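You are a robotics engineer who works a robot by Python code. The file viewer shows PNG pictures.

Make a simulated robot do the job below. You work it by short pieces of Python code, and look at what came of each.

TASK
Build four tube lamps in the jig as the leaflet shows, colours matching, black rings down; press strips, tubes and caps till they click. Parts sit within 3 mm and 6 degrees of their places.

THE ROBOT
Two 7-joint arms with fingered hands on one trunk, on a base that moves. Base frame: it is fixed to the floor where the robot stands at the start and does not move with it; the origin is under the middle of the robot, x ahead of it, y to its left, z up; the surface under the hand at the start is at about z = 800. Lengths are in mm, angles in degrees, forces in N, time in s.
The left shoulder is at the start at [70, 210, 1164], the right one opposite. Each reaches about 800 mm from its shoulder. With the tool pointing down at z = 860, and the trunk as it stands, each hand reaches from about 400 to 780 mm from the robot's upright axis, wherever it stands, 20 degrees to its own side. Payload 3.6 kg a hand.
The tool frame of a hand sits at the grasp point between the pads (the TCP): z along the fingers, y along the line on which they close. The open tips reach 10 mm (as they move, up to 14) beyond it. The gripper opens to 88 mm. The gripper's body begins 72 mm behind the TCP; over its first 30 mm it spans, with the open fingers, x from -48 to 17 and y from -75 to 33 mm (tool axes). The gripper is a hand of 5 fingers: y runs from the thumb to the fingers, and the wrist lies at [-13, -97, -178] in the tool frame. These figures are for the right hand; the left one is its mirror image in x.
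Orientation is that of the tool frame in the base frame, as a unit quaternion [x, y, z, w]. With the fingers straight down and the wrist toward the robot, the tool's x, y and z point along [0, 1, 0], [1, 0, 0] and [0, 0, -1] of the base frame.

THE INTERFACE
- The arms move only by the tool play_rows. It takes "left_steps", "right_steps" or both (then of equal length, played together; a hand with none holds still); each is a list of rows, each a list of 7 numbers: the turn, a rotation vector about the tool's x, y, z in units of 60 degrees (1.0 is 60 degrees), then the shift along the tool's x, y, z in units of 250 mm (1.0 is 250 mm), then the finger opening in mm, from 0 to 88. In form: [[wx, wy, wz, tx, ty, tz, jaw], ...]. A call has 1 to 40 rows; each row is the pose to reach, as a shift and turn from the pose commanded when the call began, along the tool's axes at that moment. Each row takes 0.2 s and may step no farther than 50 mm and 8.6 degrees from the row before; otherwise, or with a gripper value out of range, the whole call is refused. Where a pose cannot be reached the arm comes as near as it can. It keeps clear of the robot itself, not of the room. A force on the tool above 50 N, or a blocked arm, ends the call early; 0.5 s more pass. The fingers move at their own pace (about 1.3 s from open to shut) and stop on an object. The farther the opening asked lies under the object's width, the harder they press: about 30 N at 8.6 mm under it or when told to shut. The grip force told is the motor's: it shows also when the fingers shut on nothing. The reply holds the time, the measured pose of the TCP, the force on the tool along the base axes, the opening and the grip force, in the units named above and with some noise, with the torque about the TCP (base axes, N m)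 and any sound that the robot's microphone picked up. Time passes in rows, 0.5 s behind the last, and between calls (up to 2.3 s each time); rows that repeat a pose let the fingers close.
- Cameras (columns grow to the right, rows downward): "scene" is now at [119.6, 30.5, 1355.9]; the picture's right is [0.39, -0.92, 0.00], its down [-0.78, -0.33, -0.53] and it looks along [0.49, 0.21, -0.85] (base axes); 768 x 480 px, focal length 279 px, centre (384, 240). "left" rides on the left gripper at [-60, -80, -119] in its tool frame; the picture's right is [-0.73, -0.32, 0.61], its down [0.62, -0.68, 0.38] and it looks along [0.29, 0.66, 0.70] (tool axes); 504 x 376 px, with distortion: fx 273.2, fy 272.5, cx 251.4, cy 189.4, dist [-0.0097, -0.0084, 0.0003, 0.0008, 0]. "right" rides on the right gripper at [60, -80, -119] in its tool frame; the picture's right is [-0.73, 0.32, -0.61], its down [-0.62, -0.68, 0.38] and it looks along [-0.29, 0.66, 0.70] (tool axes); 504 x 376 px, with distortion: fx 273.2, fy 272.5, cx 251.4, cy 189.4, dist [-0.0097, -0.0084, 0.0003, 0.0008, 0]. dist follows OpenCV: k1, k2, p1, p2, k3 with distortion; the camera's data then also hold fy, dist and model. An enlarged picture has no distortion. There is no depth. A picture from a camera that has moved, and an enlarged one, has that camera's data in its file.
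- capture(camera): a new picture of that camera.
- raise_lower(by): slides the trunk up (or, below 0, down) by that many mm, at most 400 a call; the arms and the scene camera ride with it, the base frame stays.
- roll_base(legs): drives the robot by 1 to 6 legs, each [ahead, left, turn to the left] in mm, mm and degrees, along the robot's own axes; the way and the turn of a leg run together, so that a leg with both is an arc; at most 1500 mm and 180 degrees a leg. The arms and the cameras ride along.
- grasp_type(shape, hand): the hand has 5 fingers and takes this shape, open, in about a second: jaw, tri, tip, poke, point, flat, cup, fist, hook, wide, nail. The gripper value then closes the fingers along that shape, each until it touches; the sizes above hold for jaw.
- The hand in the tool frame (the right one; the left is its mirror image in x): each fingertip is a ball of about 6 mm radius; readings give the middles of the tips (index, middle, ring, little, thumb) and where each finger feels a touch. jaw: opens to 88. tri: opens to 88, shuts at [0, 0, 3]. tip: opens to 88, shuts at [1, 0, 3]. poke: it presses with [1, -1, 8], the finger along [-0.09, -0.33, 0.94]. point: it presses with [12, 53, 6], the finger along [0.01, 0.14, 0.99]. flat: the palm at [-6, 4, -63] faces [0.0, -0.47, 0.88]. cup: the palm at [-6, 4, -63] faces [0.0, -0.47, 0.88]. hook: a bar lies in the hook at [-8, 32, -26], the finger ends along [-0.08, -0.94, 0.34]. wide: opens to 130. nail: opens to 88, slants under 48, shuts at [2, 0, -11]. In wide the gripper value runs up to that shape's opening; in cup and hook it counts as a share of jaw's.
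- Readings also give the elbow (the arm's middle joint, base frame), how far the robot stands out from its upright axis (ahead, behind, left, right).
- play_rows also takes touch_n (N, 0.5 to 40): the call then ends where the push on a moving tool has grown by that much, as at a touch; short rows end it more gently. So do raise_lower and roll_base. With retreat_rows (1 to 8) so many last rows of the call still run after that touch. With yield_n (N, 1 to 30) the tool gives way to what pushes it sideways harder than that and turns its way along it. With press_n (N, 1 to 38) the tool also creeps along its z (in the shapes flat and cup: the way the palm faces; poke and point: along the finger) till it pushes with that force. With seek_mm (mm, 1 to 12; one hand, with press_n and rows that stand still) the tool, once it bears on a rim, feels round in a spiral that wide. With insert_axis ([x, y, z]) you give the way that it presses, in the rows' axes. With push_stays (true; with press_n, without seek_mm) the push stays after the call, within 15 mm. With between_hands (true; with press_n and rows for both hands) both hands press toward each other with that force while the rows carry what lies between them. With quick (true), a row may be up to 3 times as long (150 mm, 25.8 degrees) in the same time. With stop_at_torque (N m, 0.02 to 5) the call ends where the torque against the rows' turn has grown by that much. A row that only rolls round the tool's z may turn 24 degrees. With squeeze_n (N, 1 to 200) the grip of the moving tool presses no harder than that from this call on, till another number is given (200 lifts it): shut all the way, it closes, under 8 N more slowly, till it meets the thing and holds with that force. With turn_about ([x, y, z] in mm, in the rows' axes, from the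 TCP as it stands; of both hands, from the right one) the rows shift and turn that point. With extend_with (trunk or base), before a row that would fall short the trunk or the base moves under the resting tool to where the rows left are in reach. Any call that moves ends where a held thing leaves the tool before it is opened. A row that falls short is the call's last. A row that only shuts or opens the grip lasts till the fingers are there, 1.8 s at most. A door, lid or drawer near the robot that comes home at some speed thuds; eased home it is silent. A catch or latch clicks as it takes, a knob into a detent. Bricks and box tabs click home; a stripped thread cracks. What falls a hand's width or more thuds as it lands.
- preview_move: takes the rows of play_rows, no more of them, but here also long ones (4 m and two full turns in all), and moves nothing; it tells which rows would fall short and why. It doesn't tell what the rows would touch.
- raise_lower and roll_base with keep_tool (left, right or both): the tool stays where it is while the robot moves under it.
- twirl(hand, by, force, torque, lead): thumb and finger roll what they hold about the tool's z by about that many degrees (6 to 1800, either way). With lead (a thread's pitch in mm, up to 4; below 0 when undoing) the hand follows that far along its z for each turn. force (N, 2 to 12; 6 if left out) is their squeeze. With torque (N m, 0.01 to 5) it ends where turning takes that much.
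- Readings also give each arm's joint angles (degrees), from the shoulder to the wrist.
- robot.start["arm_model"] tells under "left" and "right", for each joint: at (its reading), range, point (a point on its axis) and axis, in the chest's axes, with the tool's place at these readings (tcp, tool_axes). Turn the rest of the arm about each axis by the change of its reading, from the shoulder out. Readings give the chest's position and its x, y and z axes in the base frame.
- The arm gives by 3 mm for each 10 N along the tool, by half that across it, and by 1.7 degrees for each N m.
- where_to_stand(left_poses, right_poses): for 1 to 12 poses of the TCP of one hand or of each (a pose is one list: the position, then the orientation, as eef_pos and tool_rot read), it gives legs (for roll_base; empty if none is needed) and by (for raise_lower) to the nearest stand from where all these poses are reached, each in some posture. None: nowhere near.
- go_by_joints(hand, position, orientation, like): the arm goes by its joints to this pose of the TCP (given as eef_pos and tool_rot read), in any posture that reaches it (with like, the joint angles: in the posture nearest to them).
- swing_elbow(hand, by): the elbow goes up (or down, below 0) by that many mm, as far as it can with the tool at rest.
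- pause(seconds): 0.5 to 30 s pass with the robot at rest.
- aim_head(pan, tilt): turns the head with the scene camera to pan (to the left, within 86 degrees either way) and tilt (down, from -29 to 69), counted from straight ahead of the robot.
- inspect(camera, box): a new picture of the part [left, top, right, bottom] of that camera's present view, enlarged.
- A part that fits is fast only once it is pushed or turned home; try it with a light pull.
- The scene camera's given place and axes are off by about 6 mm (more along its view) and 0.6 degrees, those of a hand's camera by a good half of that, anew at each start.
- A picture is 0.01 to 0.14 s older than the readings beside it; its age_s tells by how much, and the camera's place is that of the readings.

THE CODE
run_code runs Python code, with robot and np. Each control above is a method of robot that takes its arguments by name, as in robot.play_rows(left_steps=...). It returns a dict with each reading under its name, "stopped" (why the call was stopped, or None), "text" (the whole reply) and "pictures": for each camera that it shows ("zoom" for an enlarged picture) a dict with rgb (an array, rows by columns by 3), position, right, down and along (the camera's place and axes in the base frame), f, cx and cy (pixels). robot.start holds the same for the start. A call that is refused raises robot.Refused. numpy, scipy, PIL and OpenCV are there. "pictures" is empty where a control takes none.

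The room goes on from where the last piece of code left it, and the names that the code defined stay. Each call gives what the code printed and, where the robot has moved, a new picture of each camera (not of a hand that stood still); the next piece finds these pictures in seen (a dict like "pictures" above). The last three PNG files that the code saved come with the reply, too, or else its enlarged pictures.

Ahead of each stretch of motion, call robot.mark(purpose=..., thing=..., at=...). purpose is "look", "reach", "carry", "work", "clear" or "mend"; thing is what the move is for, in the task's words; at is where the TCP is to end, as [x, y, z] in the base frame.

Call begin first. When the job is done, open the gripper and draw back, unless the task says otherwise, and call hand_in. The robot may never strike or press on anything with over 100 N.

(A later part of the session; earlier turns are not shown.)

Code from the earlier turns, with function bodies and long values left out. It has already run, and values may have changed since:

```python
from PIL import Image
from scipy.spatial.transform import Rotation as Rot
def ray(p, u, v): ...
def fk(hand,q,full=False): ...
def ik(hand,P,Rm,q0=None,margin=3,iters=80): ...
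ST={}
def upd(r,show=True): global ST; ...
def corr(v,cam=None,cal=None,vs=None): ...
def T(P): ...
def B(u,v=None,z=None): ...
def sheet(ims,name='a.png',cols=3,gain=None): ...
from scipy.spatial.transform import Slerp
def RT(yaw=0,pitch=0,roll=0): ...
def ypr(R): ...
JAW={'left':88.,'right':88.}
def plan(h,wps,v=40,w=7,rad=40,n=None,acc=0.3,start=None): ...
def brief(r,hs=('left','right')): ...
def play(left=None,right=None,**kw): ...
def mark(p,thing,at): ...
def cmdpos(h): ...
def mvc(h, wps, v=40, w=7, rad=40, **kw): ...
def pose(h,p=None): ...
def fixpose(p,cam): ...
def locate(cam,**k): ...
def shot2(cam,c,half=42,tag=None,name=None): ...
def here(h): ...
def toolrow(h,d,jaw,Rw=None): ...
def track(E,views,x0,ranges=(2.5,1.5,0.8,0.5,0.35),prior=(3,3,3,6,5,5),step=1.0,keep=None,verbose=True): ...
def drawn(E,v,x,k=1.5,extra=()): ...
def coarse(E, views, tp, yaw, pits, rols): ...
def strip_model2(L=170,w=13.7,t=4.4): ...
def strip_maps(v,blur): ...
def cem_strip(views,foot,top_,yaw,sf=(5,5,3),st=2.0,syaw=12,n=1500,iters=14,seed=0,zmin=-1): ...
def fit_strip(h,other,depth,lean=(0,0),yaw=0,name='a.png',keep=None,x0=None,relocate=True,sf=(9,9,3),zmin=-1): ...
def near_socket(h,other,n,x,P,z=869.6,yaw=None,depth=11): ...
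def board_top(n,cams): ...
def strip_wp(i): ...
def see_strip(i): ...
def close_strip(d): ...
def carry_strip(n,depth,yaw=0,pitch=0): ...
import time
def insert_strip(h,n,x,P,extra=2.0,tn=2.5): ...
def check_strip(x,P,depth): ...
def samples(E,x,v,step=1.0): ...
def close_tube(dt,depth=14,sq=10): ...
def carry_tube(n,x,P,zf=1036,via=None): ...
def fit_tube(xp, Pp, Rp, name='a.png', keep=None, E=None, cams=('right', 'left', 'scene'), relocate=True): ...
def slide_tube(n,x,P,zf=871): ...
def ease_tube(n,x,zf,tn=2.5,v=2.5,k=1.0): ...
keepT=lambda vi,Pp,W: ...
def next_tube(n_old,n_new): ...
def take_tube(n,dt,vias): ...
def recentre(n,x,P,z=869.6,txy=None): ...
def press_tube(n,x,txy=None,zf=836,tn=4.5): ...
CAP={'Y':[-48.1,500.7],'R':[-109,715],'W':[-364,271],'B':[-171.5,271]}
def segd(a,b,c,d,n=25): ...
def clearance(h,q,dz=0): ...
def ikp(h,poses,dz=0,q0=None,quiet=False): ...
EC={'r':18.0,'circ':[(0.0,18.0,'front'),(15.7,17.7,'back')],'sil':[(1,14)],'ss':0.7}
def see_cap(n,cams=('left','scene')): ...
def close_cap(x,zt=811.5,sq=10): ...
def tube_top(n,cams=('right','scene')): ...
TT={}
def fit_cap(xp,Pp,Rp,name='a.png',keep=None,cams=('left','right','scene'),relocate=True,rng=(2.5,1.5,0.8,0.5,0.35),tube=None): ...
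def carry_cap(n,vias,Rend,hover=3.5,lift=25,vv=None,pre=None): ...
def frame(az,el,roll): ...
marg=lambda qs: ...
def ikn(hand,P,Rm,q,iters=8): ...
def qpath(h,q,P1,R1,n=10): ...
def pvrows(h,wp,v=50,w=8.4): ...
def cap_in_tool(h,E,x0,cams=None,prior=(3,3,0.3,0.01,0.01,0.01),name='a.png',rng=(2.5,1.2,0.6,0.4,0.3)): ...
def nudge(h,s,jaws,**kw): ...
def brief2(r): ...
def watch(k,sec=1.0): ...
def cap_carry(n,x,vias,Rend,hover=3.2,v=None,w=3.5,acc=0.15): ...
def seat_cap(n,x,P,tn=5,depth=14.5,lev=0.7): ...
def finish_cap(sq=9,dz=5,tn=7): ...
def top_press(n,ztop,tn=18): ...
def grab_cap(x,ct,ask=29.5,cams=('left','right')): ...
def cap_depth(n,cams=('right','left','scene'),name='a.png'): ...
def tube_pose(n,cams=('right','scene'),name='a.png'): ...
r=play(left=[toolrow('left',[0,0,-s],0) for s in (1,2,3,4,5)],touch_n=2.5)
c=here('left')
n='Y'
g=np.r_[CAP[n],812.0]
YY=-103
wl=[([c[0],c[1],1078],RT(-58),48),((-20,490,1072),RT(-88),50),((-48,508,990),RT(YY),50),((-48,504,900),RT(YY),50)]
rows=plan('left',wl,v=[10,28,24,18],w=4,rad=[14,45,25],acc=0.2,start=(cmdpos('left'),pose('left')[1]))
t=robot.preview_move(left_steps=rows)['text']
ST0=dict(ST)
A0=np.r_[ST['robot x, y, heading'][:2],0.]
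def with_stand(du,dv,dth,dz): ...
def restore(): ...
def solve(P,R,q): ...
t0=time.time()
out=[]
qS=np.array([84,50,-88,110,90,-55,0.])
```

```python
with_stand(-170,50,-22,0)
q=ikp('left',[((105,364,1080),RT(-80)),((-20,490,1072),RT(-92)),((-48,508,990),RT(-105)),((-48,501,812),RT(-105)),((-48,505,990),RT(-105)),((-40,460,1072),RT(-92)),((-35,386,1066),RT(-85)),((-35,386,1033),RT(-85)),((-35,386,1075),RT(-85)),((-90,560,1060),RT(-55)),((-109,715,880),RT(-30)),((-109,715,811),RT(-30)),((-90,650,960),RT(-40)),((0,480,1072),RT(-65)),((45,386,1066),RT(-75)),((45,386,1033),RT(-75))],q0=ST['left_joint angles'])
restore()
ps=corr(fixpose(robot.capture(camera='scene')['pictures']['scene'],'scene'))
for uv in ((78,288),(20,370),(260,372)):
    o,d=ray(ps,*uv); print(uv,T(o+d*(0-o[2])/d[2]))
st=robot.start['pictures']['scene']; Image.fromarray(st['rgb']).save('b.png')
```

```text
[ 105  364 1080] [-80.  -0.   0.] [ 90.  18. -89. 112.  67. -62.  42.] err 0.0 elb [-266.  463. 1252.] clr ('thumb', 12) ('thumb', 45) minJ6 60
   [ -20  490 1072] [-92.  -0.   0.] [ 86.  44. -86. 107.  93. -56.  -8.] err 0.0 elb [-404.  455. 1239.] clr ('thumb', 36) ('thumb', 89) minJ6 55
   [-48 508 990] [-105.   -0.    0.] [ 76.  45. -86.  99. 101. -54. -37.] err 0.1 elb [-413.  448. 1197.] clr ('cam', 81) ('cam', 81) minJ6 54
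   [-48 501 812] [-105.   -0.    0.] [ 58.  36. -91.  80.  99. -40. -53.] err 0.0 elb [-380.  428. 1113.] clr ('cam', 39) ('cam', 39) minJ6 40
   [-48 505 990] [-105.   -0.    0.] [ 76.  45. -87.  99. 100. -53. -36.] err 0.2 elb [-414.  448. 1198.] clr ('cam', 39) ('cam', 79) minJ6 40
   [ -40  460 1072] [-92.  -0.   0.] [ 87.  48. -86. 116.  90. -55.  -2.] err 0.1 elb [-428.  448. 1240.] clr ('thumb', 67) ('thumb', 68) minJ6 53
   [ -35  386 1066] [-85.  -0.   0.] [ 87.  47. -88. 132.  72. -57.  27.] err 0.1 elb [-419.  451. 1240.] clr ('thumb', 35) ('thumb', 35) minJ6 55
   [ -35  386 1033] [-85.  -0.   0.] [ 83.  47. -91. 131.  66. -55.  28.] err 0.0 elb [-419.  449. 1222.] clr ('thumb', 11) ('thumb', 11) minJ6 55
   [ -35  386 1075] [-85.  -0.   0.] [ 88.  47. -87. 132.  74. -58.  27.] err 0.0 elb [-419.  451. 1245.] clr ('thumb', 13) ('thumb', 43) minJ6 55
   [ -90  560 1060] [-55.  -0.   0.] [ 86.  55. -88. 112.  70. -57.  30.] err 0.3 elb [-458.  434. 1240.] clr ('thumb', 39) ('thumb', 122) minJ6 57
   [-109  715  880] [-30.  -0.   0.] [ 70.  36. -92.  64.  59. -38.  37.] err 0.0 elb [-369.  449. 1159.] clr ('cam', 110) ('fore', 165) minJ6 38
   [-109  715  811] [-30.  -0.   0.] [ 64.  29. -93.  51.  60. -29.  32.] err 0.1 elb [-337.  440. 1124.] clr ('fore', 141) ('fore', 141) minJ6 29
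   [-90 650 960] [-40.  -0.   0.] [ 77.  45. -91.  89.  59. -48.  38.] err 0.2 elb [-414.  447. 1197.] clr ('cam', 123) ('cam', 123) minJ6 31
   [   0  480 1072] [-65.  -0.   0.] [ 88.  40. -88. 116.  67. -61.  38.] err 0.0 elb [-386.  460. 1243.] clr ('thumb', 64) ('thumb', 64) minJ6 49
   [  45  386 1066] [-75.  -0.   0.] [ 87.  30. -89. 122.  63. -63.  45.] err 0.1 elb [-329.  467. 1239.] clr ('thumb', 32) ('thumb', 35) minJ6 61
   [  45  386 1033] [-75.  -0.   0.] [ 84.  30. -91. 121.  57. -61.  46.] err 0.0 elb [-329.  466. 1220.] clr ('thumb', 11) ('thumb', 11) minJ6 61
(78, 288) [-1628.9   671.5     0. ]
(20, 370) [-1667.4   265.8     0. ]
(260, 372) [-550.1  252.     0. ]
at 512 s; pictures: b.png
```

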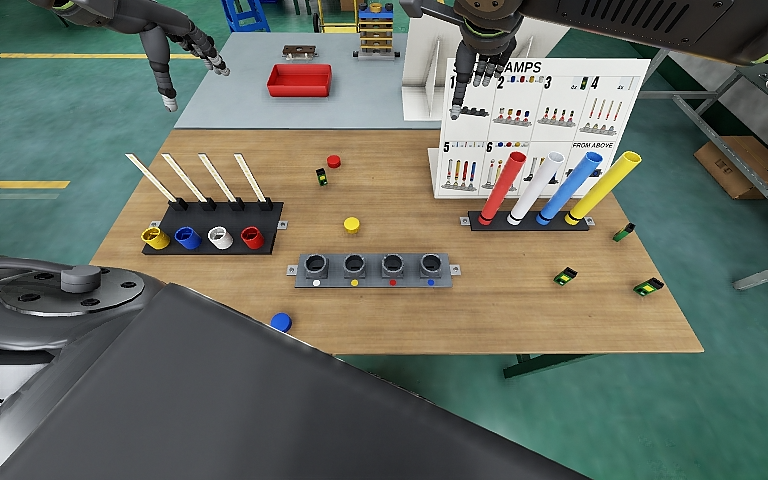

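```python
c=here('left'); mark('clear','blue cap',[c[0],c[1],1082])
mvc('left',[([c[0],c[1],1082],)],v=12,w=3)
mark('reach','yellow cap',np.r_[CAP['Y'],812])
r=upd(robot.roll_base(legs=[[16.7,177.5,-22.0]]),False); brief(r); print(r['text'][-600:])
print(T(np.r_[ST['robot x, y, heading'][:2],0]),ST['robot x, y, heading'])
locate('left'); locate('right')
```

```text
left: uvz [ 126.7  385.6 1081.7] ypr [-57.93, -0.04, 0.07] F [ 1.1 -0.5 -0.6] M [0.0, 0.0, -0.01] open 47.9 grip 0.0 q [90.0, 18.0, -88.0, 112.0, 66.0, -63.0, 43.0] elbow [-255.9  338.2 1251.7]
t 513.8 stopped None chest [  16.4  -31.8 1250.1] {"left joints allow a turn about the tool's z of": [100.0, -90.0]} 
left: uvz [ 110.1  362.5 1082. ] ypr [-80.37, 0.09, 0.05] F [0.2 0.1 0.2] M [-0.0, -0.01, -0.03] open 47.9 grip 0.1 q [90.0, 18.0, -88.0, 112.0, 66.0, -63.0, 43.0] elbow [-259.5  467.3 1251.7]
right: uvz [ 275.9  303.  1011.6] ypr [45.89, 28.22, -0.34] F [ 0.   0.3 -0.1] M [0.05, -0.03, -0.03] open 50.5 grip 0.2 q [63.0, 86.0, -85.0, 106.0, 157.0, -44.0, -95.0] elbow [ 365.6  -80.8 1230. ]
t 515.9 stopped None chest [-149.3   19.5 1250.6]  
t_torque: [-0.01, -0.06, -0.03]
right_opening: 50.5
right_grip_force: 0.2
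right_shape: tri
right_fingertips: [[8.0, 31.0, 2.6], [-7.3, 31.2, 3.5], [-21.3, -6.2, -46.2], [-30.9, -6.5, -52.0], [-0.5, -32.1, 2.8]]
right_joint angles: [62.7, 86.5, -85.0, 106.4, 157.3, -43.5, -95.1]
right_elbow: [71.7, -367.5, 1230.0]
trunk travel left (down, up): [-786.0, 154.0]
robot x, y, heading: [-48.6, 143.2, 0.7]
stands out: [475.0, 267.0, 326.0, 575.0]
chest position: [-41.7, 144.7, 1250.6]
chest axes: [[0.9999, 0.0107, -0.0025], [-0.0107, 0.9999, 0.0005], [0.0025, -0.0005, 1.0]]
head pan, tilt: [0.0, 58.0]
[-150.7   12.5    0. ] [-48.6, 143.2, 0.7]
left true [ 109.4  363.1 1082.9] [-80.35, -0.02, -0.04] n 75 rms 0.64 | reading [ 109.4  362.2 1081.5] cam [ 112.   363.6 1083.3] cmd [ 111.6  362.8 1082. ]
right true [ 275.7  303.4 1011.7] [45.85, 28.2, -0.22] n 77 rms 0.83 | reading [ 276.2  303.  1011.7] cam [ 274.8  303.  1011.4] cmd [ 275.4  302.5 1010.8]
at 516 s; pictures: scene, right, left, 5165_zoom.png, 5166_zoom.png, 5167_zoom.png
```

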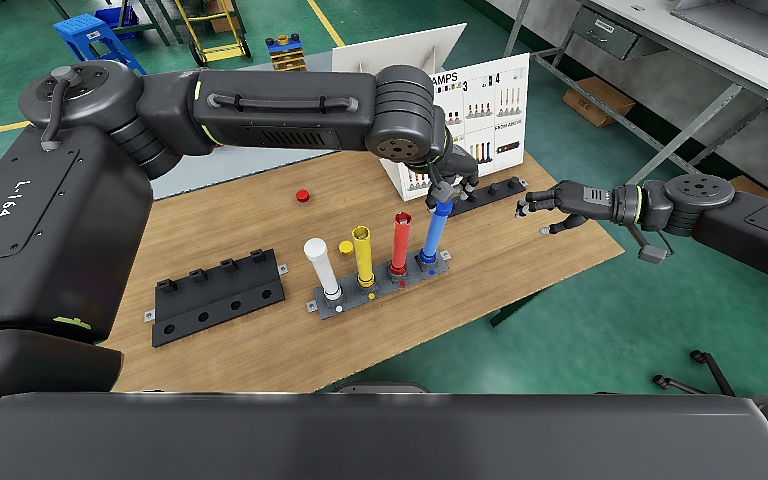

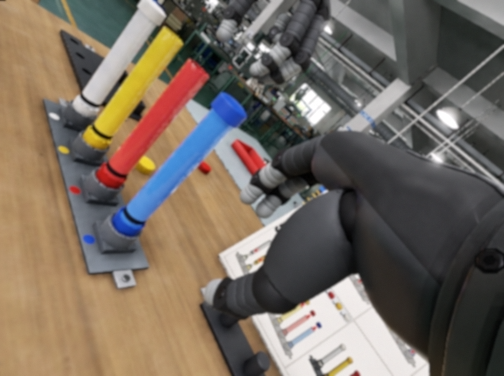

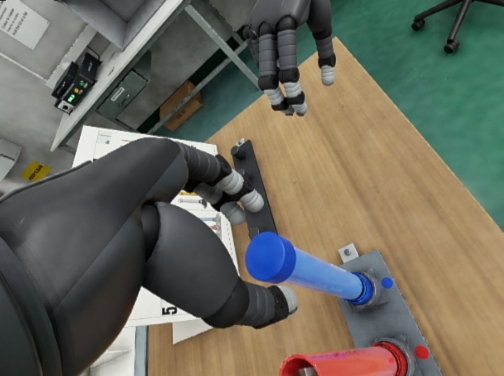

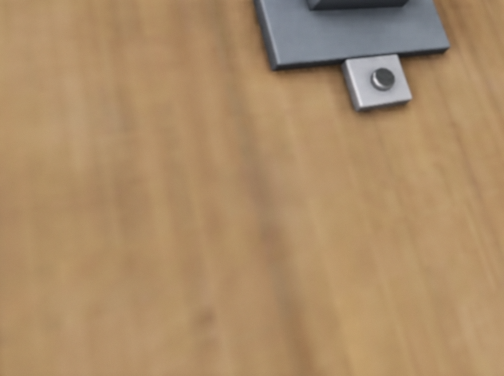

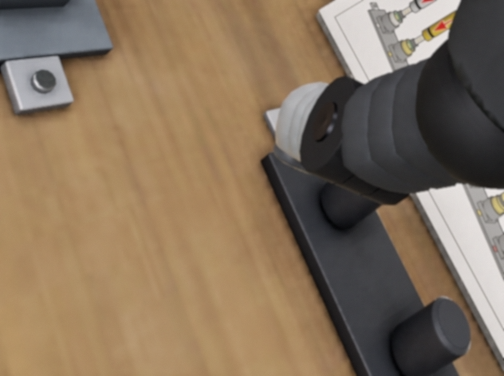

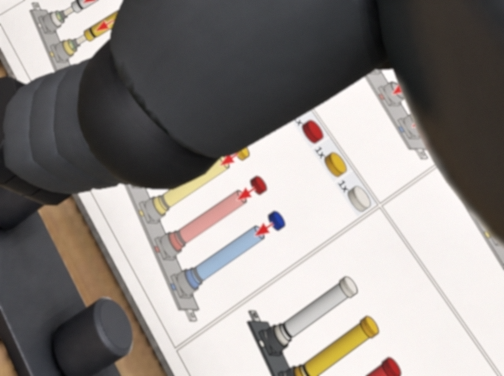

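```python
import inspect as _i
print(here('left'),cmdpos('left'),ypr(pose('left')[1]),JAW)
locate('left'); locate('right'); 
try: locate('scene')
except Exception as e: print(e)
for k in 'YR':
    t,vs,xt=tube_top(k); print(k,t,TT[k])
p=robot.capture(camera='scene')['pictures']['scene']['rgb']; q=robot.capture(camera='left')['pictures']['left']['rgb']; s=robot.capture(camera='right')['pictures']['right']['rgb']
sheet([p,q,s],'a.png',cols=2)
print(CAP)
```

```text
[ 111.6  362.8 1082. ] [ 377.2   42.3 1082. ] [-80.4   0.1   0.1] {'left': 48.0, 'right': 50.0}
left true [ 109.4  363.1 1082.9] [-80.35, -0.02, -0.04] n 74 rms 0.57 | reading [ 109.4  362.2 1081.5] cam [ 112.   363.6 1083.3] cmd [ 111.6  362.8 1082. ]
right true [ 275.7  303.3 1011.8] [45.84, 28.19, -0.23] n 71 rms 0.89 | reading [ 276.2  303.  1011.7] cam [ 274.8  303.  1011.4] cmd [ 275.4  302.5 1010.8]
'scene'
Y [ -34.8  386.7 1033.9] [ -34.4  385.8 1034. ]
R [  45.   387.1 1033.9] [  45.3  386.7 1033.5]
{'Y': [-48.1, 500.7], 'R': [-109, 715], 'W': [np.float64(-84.8699597981494), np.float64(314.4067843639662)], 'B': [np.float64(-171.92440734464205), np.float64(269.88229633732544)]}
at 516 s; pictures: scene, a.png
```

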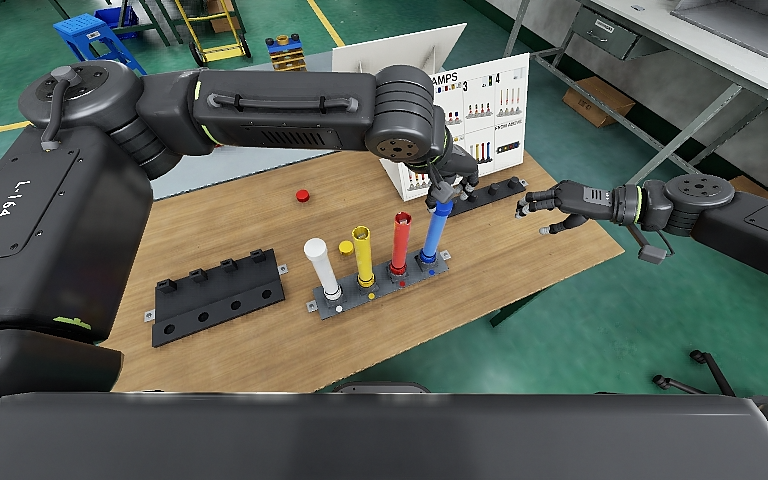

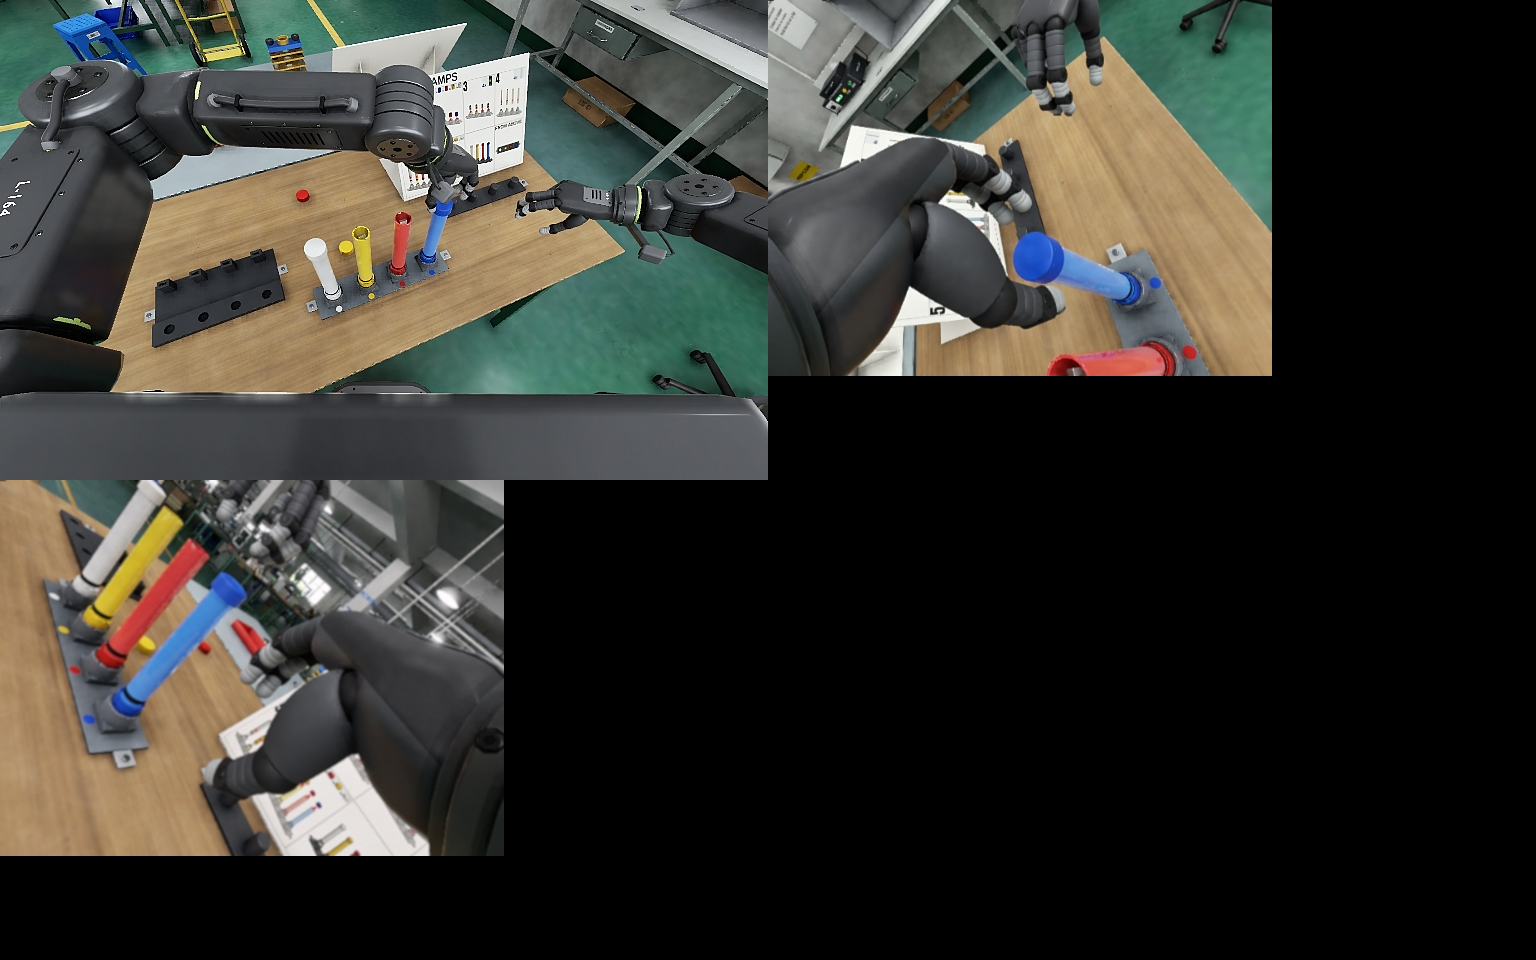

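```python
ims=[]
for k in 'YR':
    c=np.r_[CAP[k],808]; vs=[shot2('scene',c,13),shot2('right',c,20)]
    xk=track(EC,vs,np.r_[CAP[k],800,0,0,0],ranges=(4,2.5,1.2,0.6,0.4),step=0.7,prior=(5,5,0.01,0.01,0.01,0.01)); print(k,xk)
    ims+=[drawn(EC,v,xk,k=1) for v in vs]
sheet(ims,'a.png',cols=4)
ikp('left',[((-20,490,1075),RT(-92)),((-48,508,990),RT(-105)),((-48,501,812),RT(-105))])
```

```text
pose [-47.81, 501.18, 800.38, -0.0, 0.0, 0.0] inliers [(194, 198), (112, 198)]
Y [-47.8 501.2 800.4  -0.    0.    0. ]
pose [-109.05, 716.5, 800.23, -0.0, 0.0, 0.0] inliers [(172, 197), (170, 198)]
R [-109.1  716.5  800.2   -0.     0.     0. ]
   [ -20  490 1075] [-92.  -0.   0.] [ 86.  45. -85. 109.  93. -56.  -7.] err 0.0 elb [-405.  457. 1239.] clr ('thumb', 38) ('thumb', 91) minJ6 56
   [-48 508 990] [-105.   -0.    0.] [ 76.  46. -86. 100. 100. -54. -36.] err 0.1 elb [-414.  450. 1197.] clr ('cam', 81) ('cam', 81) minJ6 54
   [-48 501 812] [-105.   -0.    0.] [ 58.  38. -90.  82.  98. -39. -53.] err 0.0 elb [-381.  430. 1113.] clr ('cam', 39) ('cam', 39) minJ6 39
at 516 s; pictures: none, as the robot has not moved
```

```python
n='Y'; CAP['Y']=[-47.8,501.2]; CAP['R']=[-109.1,716.5]
mark('reach','yellow cap',np.r_[CAP[n],812])
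Rg=RT(-105)
wp=[((-20,490,1078),RT(-92),48),((-47,507,990),RT(-103)),((-47.3,502,860),Rg),((-47.3,501.2,812.5),Rg)]
rows=plan('left',wp,v=[32,32,30,12],w=4,rad=[45,30,20],acc=0.2,start=(cmdpos('left'),pose('left')[1])); print(len(rows))
t=robot.preview_move(left_steps=rows)['text']; print(t[:200]); assert t.startswith('every')
r=play(left=rows); locate('left')
x,ct=cap_in_tool('left',EC,np.r_[CAP[n],800,0,0,0],cams=('left','scene'),prior=(3,3,0.01,0.01,0.01,0.01))
```

```text
21
every row is in reach
left fingertips at the last pose, as now bent (base frame): [[437.0, 213.0, 809.0], [452.0, 215.0, 810.0], [460.0, 252.0, 860.0], [470.0, 254.0, 865.0], [436.0, 274.0, 810.0]]
left: uvz [-49.3 499.9 811.9] ypr [-104.99, -0.15, -0.33] F [ 0.2 -0.2 -0.3] M [-0.01, -0.01, 0.02] open 47.9 grip 0.0 q [57.0, 38.0, -89.0, 83.0, 96.0, -40.0, -52.0] elbow [-383.3  430.2 1108.7]
t 520.5 stopped None chest [-148.8   18.8 1252.1] {"left joints allow a turn about the tool's z of": [80.0, -10.0]} 
left true [-50.1 499.4 812.5] [-105.0, -0.09, -0.32] n 40 rms 0.65 | reading [-49.2 499.9 811.8] cam [-49.6 499.9 812.1] cmd [-47.9 501.  813. ]
pose [-47.84, 501.01, 800.39, -0.0, 0.0, 0.0] inliers [(129, 198), (188, 198)]
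centre in tool [2.2 1.8 4.1] tips [[-8.2, 30.3, 4.3], [7.2, 29.8, 3.4], [0.0, -31.0, 3.3]]
at 521 s; pictures: scene, left, a.png
```

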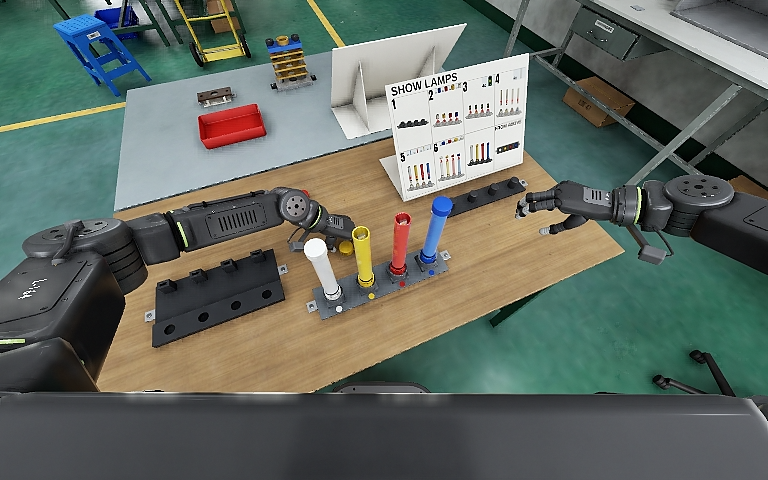

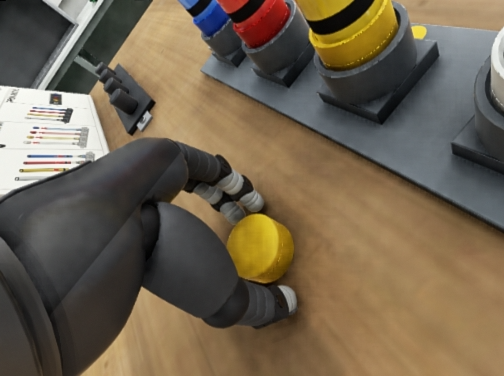

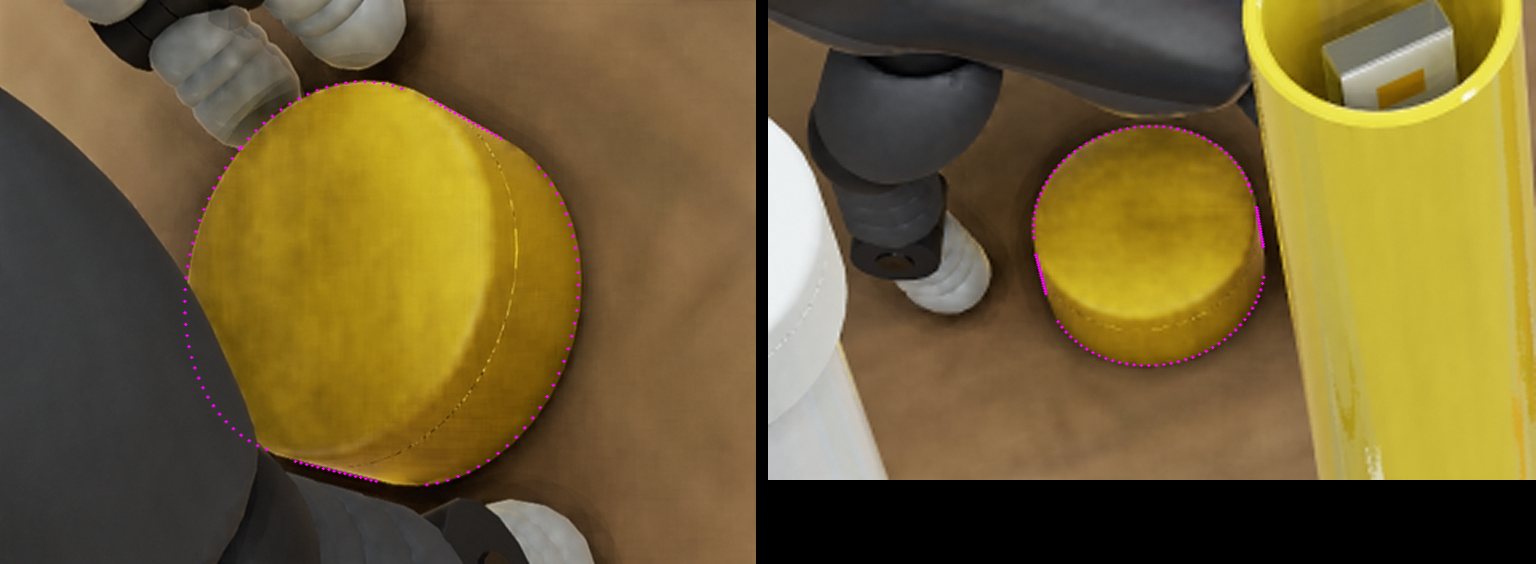

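```python
x,ct=grab_cap(x,ct,cams=('left','scene'))
```

```text
left: uvz [-47.6 502.4 811.3] ypr [-105.0, -0.19, -0.28] F [ 0.4 -0.6 -0.6] M [-0.02, 0.01, -0.01] open 30.7 grip 4.5 q [57.0, 38.0, -89.0, 82.0, 97.0, -40.0, -52.0] elbow [-383.4  428.8 1111.5]
t 522.5 stopped None chest [-148.8   18.8 1252.1] {'left_mean force': [-0.25, -0.14, 0.0], 'left_touch': [[-6.3, 17.2, 2.7], [4.7, 17.1, 3.0], None, None, [-0.2, -16.1, 1.8]], 'right_mean force': [-0.11, -0.26, 0.06], "left joints allow a turn about the tool's z of": [80.0, -10.0]} 
[[-6.5, 20.6, 2.9], [8.3, 20.4, 2.8], [21.5, -6.7, -51.9], [30.0, -5.6, -56.2], [0.6, -21.7, 1.6]] [[-6.3, 17.2, 2.7], [4.7, 17.1, 3.0], None, None, [-0.2, -16.1, 1.8]]
left true [-47.9 501.5 811.7] [-105.0, -0.09, -0.27] n 41 rms 0.77 | reading [-48.  502.4 811.4] cam [-46.4 502.4 810.9] cmd [-46.  501.6 811.7]
pose [-47.93, 501.24, 801.02, 0.0, 2.54, 0.22] inliers [(78, 198), (185, 198)]
centre in tool [-0.2  0.4  2.7] tips [[-6.5, 20.6, 2.9], [8.3, 20.4, 2.8], [0.6, -21.7, 1.6]]
at 523 s; pictures: scene, left, b.png
```

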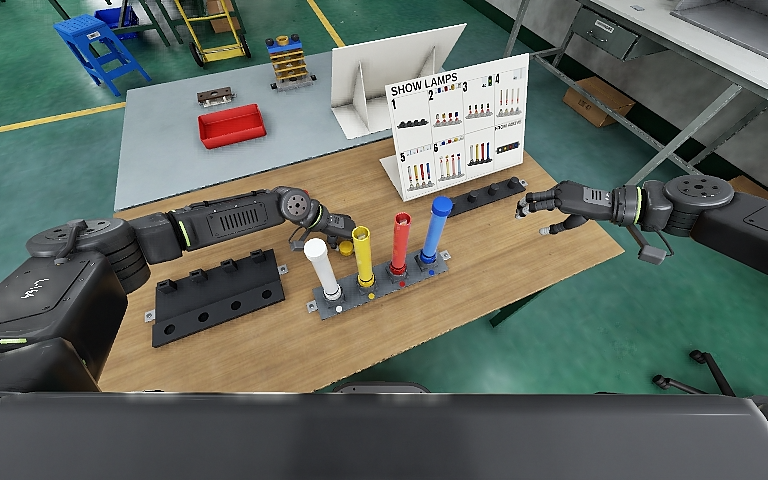

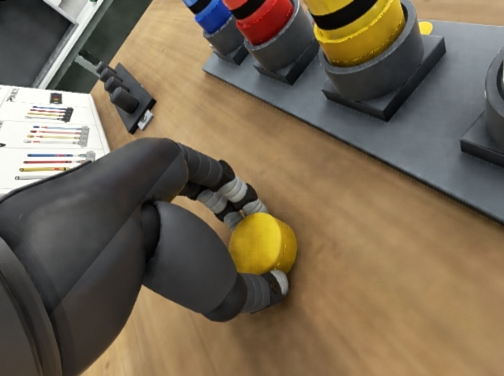

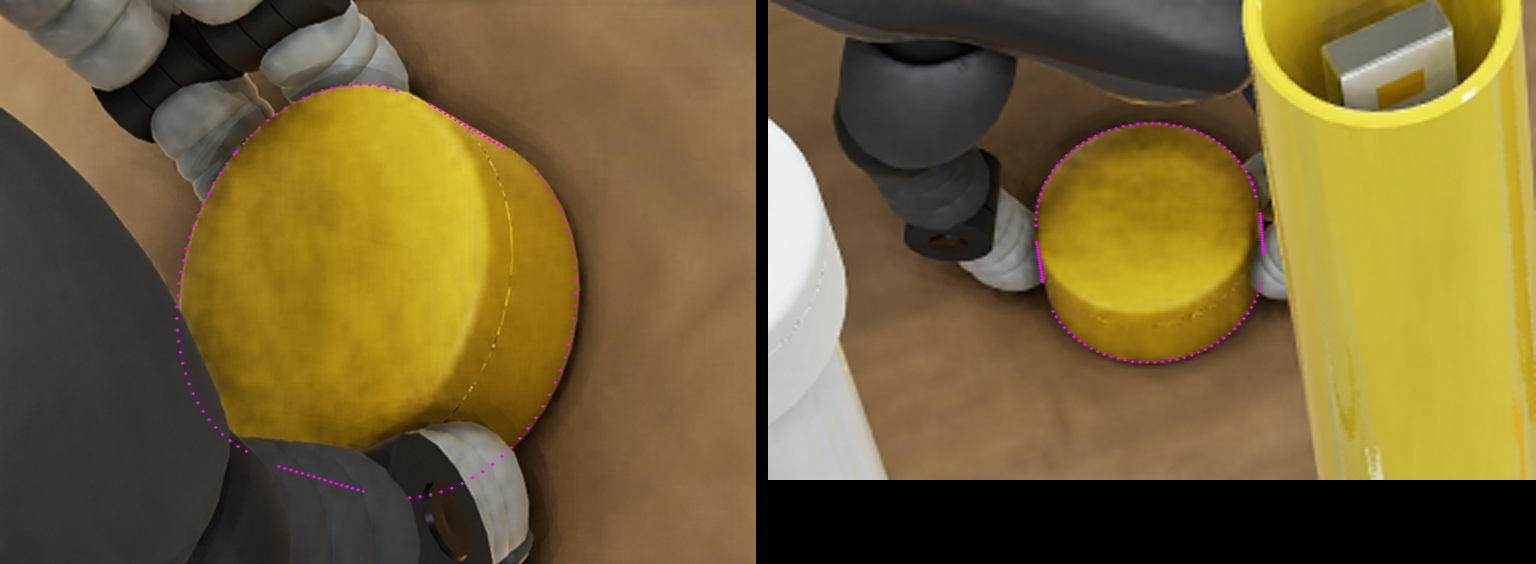

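```python
x[3:]=0; TT['Y']=np.array([-34.6,386.2,1034.0])
h0=here('left')
x,P,Rp=cap_carry(n,x,[(h0+[0,0,22],),((-47,506,990),RT(-103)),((-42,470,1078),RT(-92)),((-35,400,1074),RT(-86))],RT(-85),v=[8,20,20,18,12,6],w=4)
x,P,Rp=fit_cap(x,P,Rp,tube=TT[n])
```

```text
[-46. 502. 834.] [-85.  -0.   0.] [ 59.  42. -92.  93.  72. -33. -10.] err 0.2 elb [-402.  429. 1126.] clr ('cam', 3) ('cam', 3) minJ6 33
   [-47. 506. 990.] [-103.   -0.    0.] [ 75.  47. -85. 101.  98. -53. -33.] err 0.3 elb [-415.  448. 1195.] clr ('cam', 5) ('cam', 77) minJ6 34
   [ -42.  470. 1078.] [-92.  -0.   0.] [ 85.  50. -83. 115.  91. -57.  -4.] err 0.1 elb [-428.  448. 1237.] clr ('thumb', 75) ('thumb', 79) minJ6 53
   [ -35.  400. 1074.] [-86.  -0.   0.] [ 85.  49. -85. 130.  76. -58.  22.] err 0.1 elb [-422.  451. 1238.] clr ('thumb', 42) ('thumb', 42) minJ6 57
   [ -35.  386. 1065.] [-85.  -0.   0.] [ 84.  48. -86. 133.  71. -58.  27.] err 0.0 elb [-418.  452. 1233.] clr ('thumb', 34) ('thumb', 34) minJ6 58
   [ -35.  386. 1048.] [-85.  -0.   0.] [ 82.  48. -87. 133.  68. -57.  27.] err 0.0 elb [-419.  451. 1224.] clr ('thumb', 20) ('thumb', 20) minJ6 57
27
every row is in reach
left fingertips at the last pose, as now bent (base frame): [[344.0, 165.0, 1045.0], [357.0, 172.0, 1045.0], [355.0, 202.0, 1099.0], [363.0, 206.0, 1104.0], [330.0, 206.0, 1046.0
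left: uvz [ -36.   385.6 1048. ] ypr [-85.16, 0.25, 0.04] F [ 0.1 -0.2  0.3] M [0.01, -0.0, 0.01] open 29.8 grip 2.5 q [84.0, 48.0, -89.0, 134.0, 68.0, -57.0, 28.0] elbow [-421.2  454.2 1226.5]
t 528.6 stopped None chest [-149.8   19.2 1247.7] {'left_touch': [[-5.9, 16.7, 4.4], [4.7, 17.3, 3.5], None, None, [-0.5, -16.4, 1.6]], "left joints allow a turn about the tool's z of": [170.0, -170.0]} 
[[-8.1, 21.0, 4.5], [7.6, 21.2, 3.1], [20.2, -5.0, -53.6], [30.6, -6.1, -56.5], [-1.1, -21.6, 1.4]] [[-5.9, 16.7, 4.4], [4.7, 17.3, 3.5], None, None, [-0.5, -16.4, 1.6]] None
left true [ -36.1  385.4 1048.4] [-85.16, 0.2, 0.01] n 83 rms 0.59 | reading [ -36.   385.3 1047.8] cam [ -35.7  386.3 1048.5] cmd [ -35.4  386.3 1048. ]
pose [-36.1, 384.68, 1037.33, -0.0, 2.69, -0.07] inliers [(95, 198), (86, 198), (174, 198)]
pred [ -36.   385.2 1037.7    0.    -0.3    0.3] foot in tool [-0.8 -0.1 11.1]
at 529 s; pictures: scene, left, a.png
```

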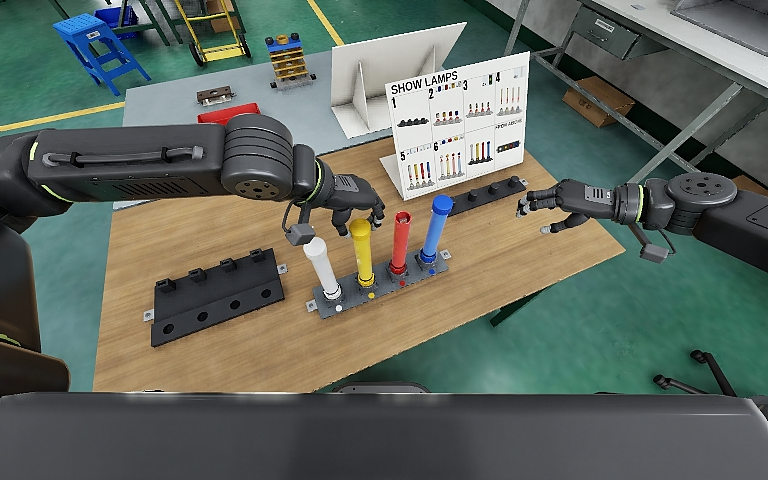

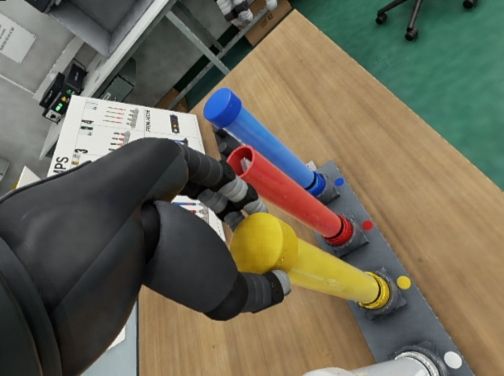

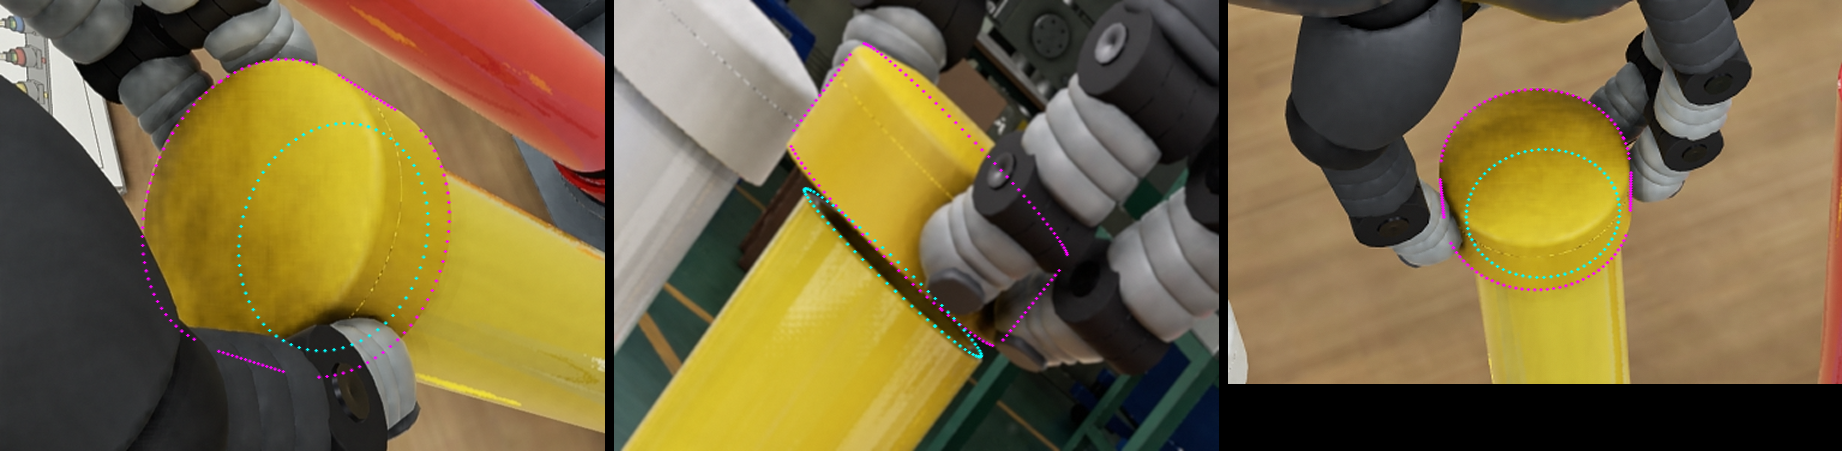

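```python
r=seat_cap(n,x,P,tn=4,depth=12)
x2,P2,Rp2=fit_cap(x,P,Rp,tube=TT[n])
```

```text
[ 1.1  1.5 -1.8] [-85.2   2.1  -0.1]
left: uvz [ -35.5  387.3 1034.1] ypr [-85.16, 1.86, 0.07] F [1.2 0.  2.5] M [-0.03, 0.0, 0.0] open 31.3 grip 7.1 q [82.0, 49.0, -90.0, 134.0, 64.0, -54.0, 28.0] elbow [-427.6  446.8 1213.6]
t 531.8 stopped None chest [-149.8   19.  1247.7] {'left_touch': [[-4.6, 16.3, 3.3], [5.2, 17.6, 2.9], None, None, [0.6, -16.8, 2.1]], "left joints allow a turn about the tool's z of": [180.0, -160.0]} 
None [[-7.0, 20.6, 2.9], [8.5, 21.6, 3.0], [20.5, -4.4, -53.2], [30.7, -5.2, -56.7], [0.0, -21.4, 2.1]] [[-4.6, 16.3, 3.3], [5.2, 17.6, 2.9], None, None, [0.6, -16.8, 2.1]]
left true [ -35.8  386.8 1033.6] [-85.12, 1.84, 0.09] n 90 rms 0.59 | reading [ -35.6  387.3 1034.2] cam [ -35.   387.3 1033.8] cmd [ -33.9  387.9 1032.3]
pose [-35.28, 386.64, 1023.75, -0.0, 1.48, 0.92] inliers [(65, 198), (104, 197), (165, 198)]
pred [ -35.5  386.1 1022.5    0.     1.1    0.1] foot in tool [-0.2  0.2  9.9]
at 532 s; pictures: scene, left, a.png
```

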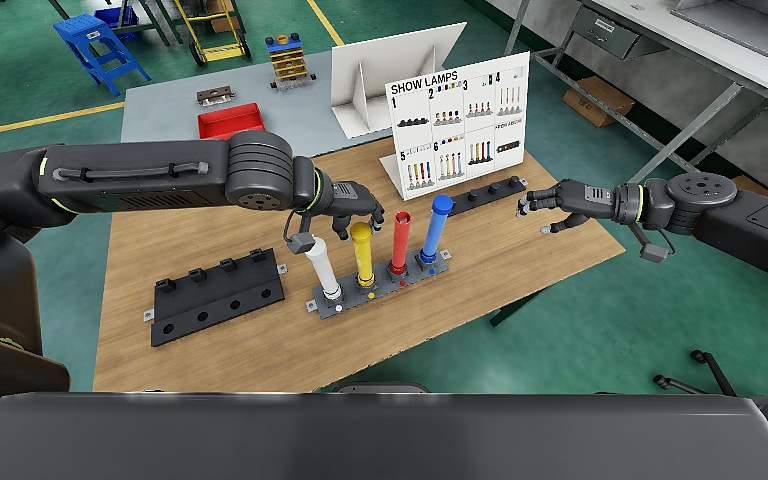

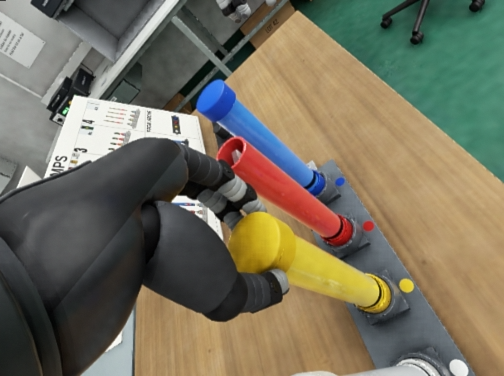

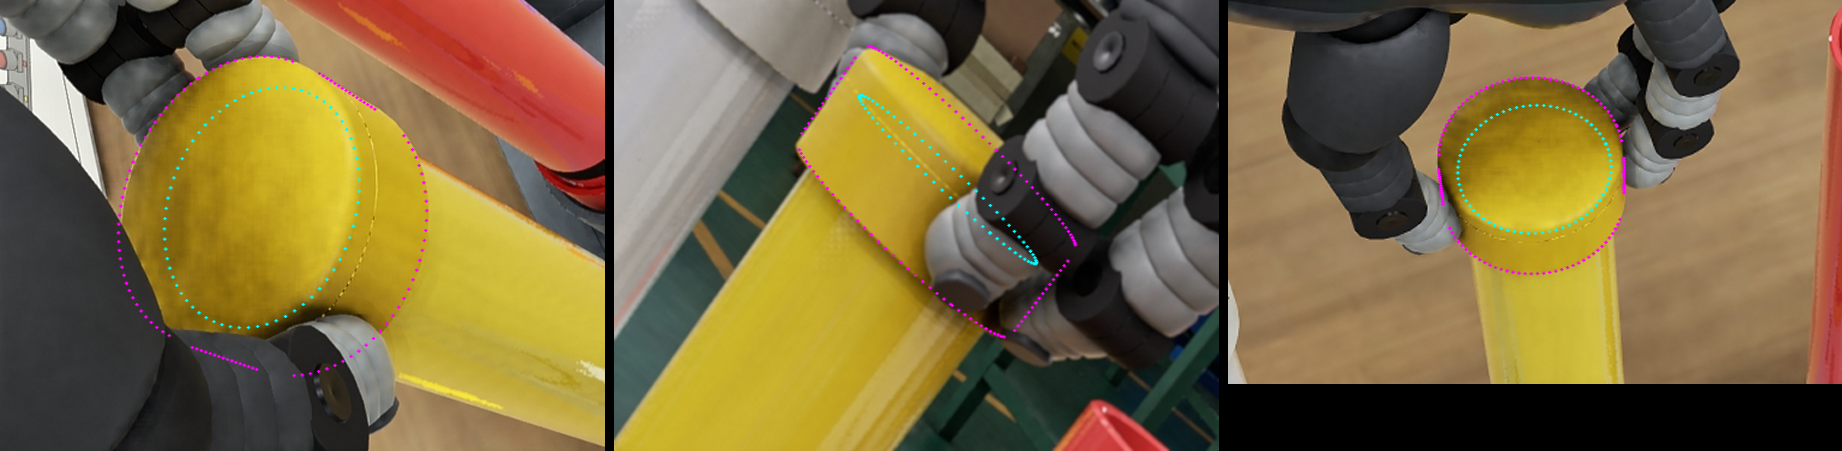

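```python
r=top_press(n,1041.5)
print(r['text'][:600])
locate('left'); locate('right',verbose=False); xw=cap_depth(n)
```

```text
left: uvz [ -34.4  387.  1055.6] ypr [-85.1, 1.99, 0.08] F [-0.5 -0.8  0.8] M [-0.0, -0.01, 0.0] open 0.0 grip 13.1 q [84.0, 49.0, -88.0, 134.0, 68.0, -56.0, 28.0] elbow [-428.6  454.1 1222.4]
t 536.7 stopped None chest [-149.8   19.2 1247.7] {'left_mean force': [-0.23, 0.03, -0.02], 'right_mean force': [0.01, 0.14, 0.04], "left joints allow a turn about the tool's z of": [170.0, -170.0], 'heard': 'snap'} 
[[-7.3, 1.1, 3.1], [9.7, 0.3, 3.7], [21.1, -5.6, -48.3], [29.9, -7.6, -53.7], [-0.1, -1.8, 1.7]]
left: uvz [ -34.4  386.3 1051.2] ypr [-85.16, 2.37, 0.04] F [ 0.1 -0.9  3.5] M [0.0, 0.01, -0.01] open 0.0 grip 14.2 q [83.0, 49.0, -88.0, 134.0, 68.0, -55.0, 28.0] elbow [-426.6  447.8 1222.4]
t 539.5 stopped stopped in row 12 (left hand): the force on the tool changed by as much as was asked; the commanded pose now lies on the row's line, as far along as the tool got chest [-150.    19.2 1247.5] {"left joints allow a turn about the tool's z of": [170.0, -170.0], 'heard': 'pop', 'stopped in row 12 (left hand)': "the force on the tool changed by as much as was asked; the commanded pose now lies on the row's line, as far along as the tool got"} 
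pop [[-7.7, 1.2, 2.9], [7.6, -1.2, 1.6], [21.2, -4.2, -53.5], [30.1, -4.5, -58.5], [-2.3, 2.6, 0.1]] None
time: 539.5
left_eef_pos: [340.4, 185.5, 1051.0]
left_tool_rot: [0.969, 0.245, 0.005, 0.02]
left_wrist_force: [-0.8, -0.5, 3.5]
left_wrist_torque: [0.01, 0.0, -0.01]
left_opening: 0.0
left_grip_force: 14.2
left_shape: tri
left_fingertips: [[-7.7, 1.2, 2.9], [7.6, -1.2, 1.6], [21.2, -4.2, -53.5], [30.1, -4.5, -58.5], [-2.3, 2.6, 0.1]]
left_joint angles: [83.2, 48.9, -87.5, 134.1, 67.5, -55.3, 28.0]
left_elbow: [240.5, 569.8, 1222.4]
right_eef_pos: [387.0, -131.3, 1012.7]
right_tool_rot: [0.174, 0.954, 0.239, 0.046]
right_wrist_force: [-0.1, -1.1, -0.4]
right_wrist_torque: [-0.01, 0.01, 0.0]
rig
left true [ -34.9  386.7 1051.5] [-85.14, 2.31, 0.05] n 106 rms 0.55 | reading [ -34.4  386.1 1051. ] cam [ -34.7  386.8 1051.5] cmd [ -35.4  387.9 1050.4]
pose [-35.34, 386.8, 1023.03, -0.0, -0.92, -0.22] inliers [(123, 186), (139, 170), (80, 182)]
at 540 s; pictures: scene, left
```

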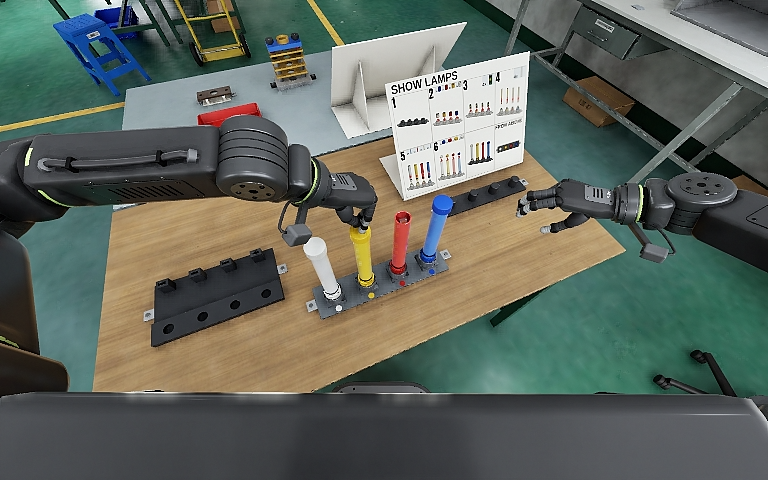

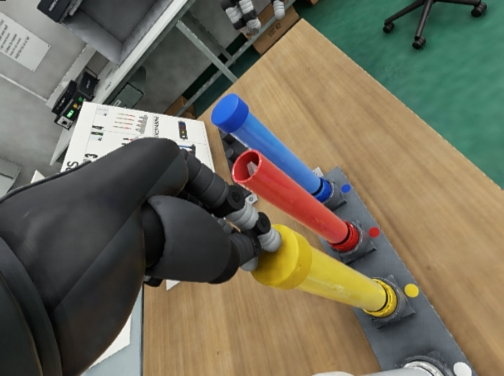

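```python
print(r['text'][600:])
xt=tube_pose('Y',cams=('right','left','scene'),name='b.png'); print(xt)
xw=cap_depth('Y',name='c.png')
```

```text
ht_opening: 50.5
right_grip_force: 0.2
right_shape: tri
right_fingertips: [[8.0, 31.0, 2.6], [-7.3, 31.2, 3.5], [-21.3, -6.2, -46.2], [-30.9, -6.5, -52.0], [-0.5, -32.1, 2.8]]
right_joint angles: [63.0, 86.6, -84.8, 106.4, 157.0, -43.7, -94.5]
right_elbow: [75.3, -367.9, 1227.7]
left joints allow a turn about the tool's z of: [170.0, -170.0]
trunk travel left (down, up): [-784.0, 156.0]
robot x, y, heading: [-48.6, 143.3, 0.7]
stands out: [472.0, 267.0, 484.0, 576.0]
chest position: [-42.2, 145.2, 1247.5]
chest axes: [[0.9999, 0.0106, -0.002], [-0.0106, 0.9999, 0.0007], [0.002, -0.0007, 1.0]]
head pan, tilt: [0.0, 58.0]
heard: pop
stopped in row 12 (left hand): the force on the tool changed by as much as was asked; the commanded pose now lies on the row's line, as far along as the tool got
pose [-34.73, 386.64, 840.02, -0.0, -0.25, 0.08] inliers [(172, 278), (248, 270), (192, 276), (57, 278), (111, 270), (148, 276)]
Y top [ -35.6  386.4 1033.8]
[-34.7 386.6 840.   -0.   -0.2   0.1]
pose [-35.34, 386.79, 1023.03, 0.0, -0.95, -0.26] inliers [(120, 186), (141, 170), (80, 182)]
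at 540 s; pictures: b.png
```

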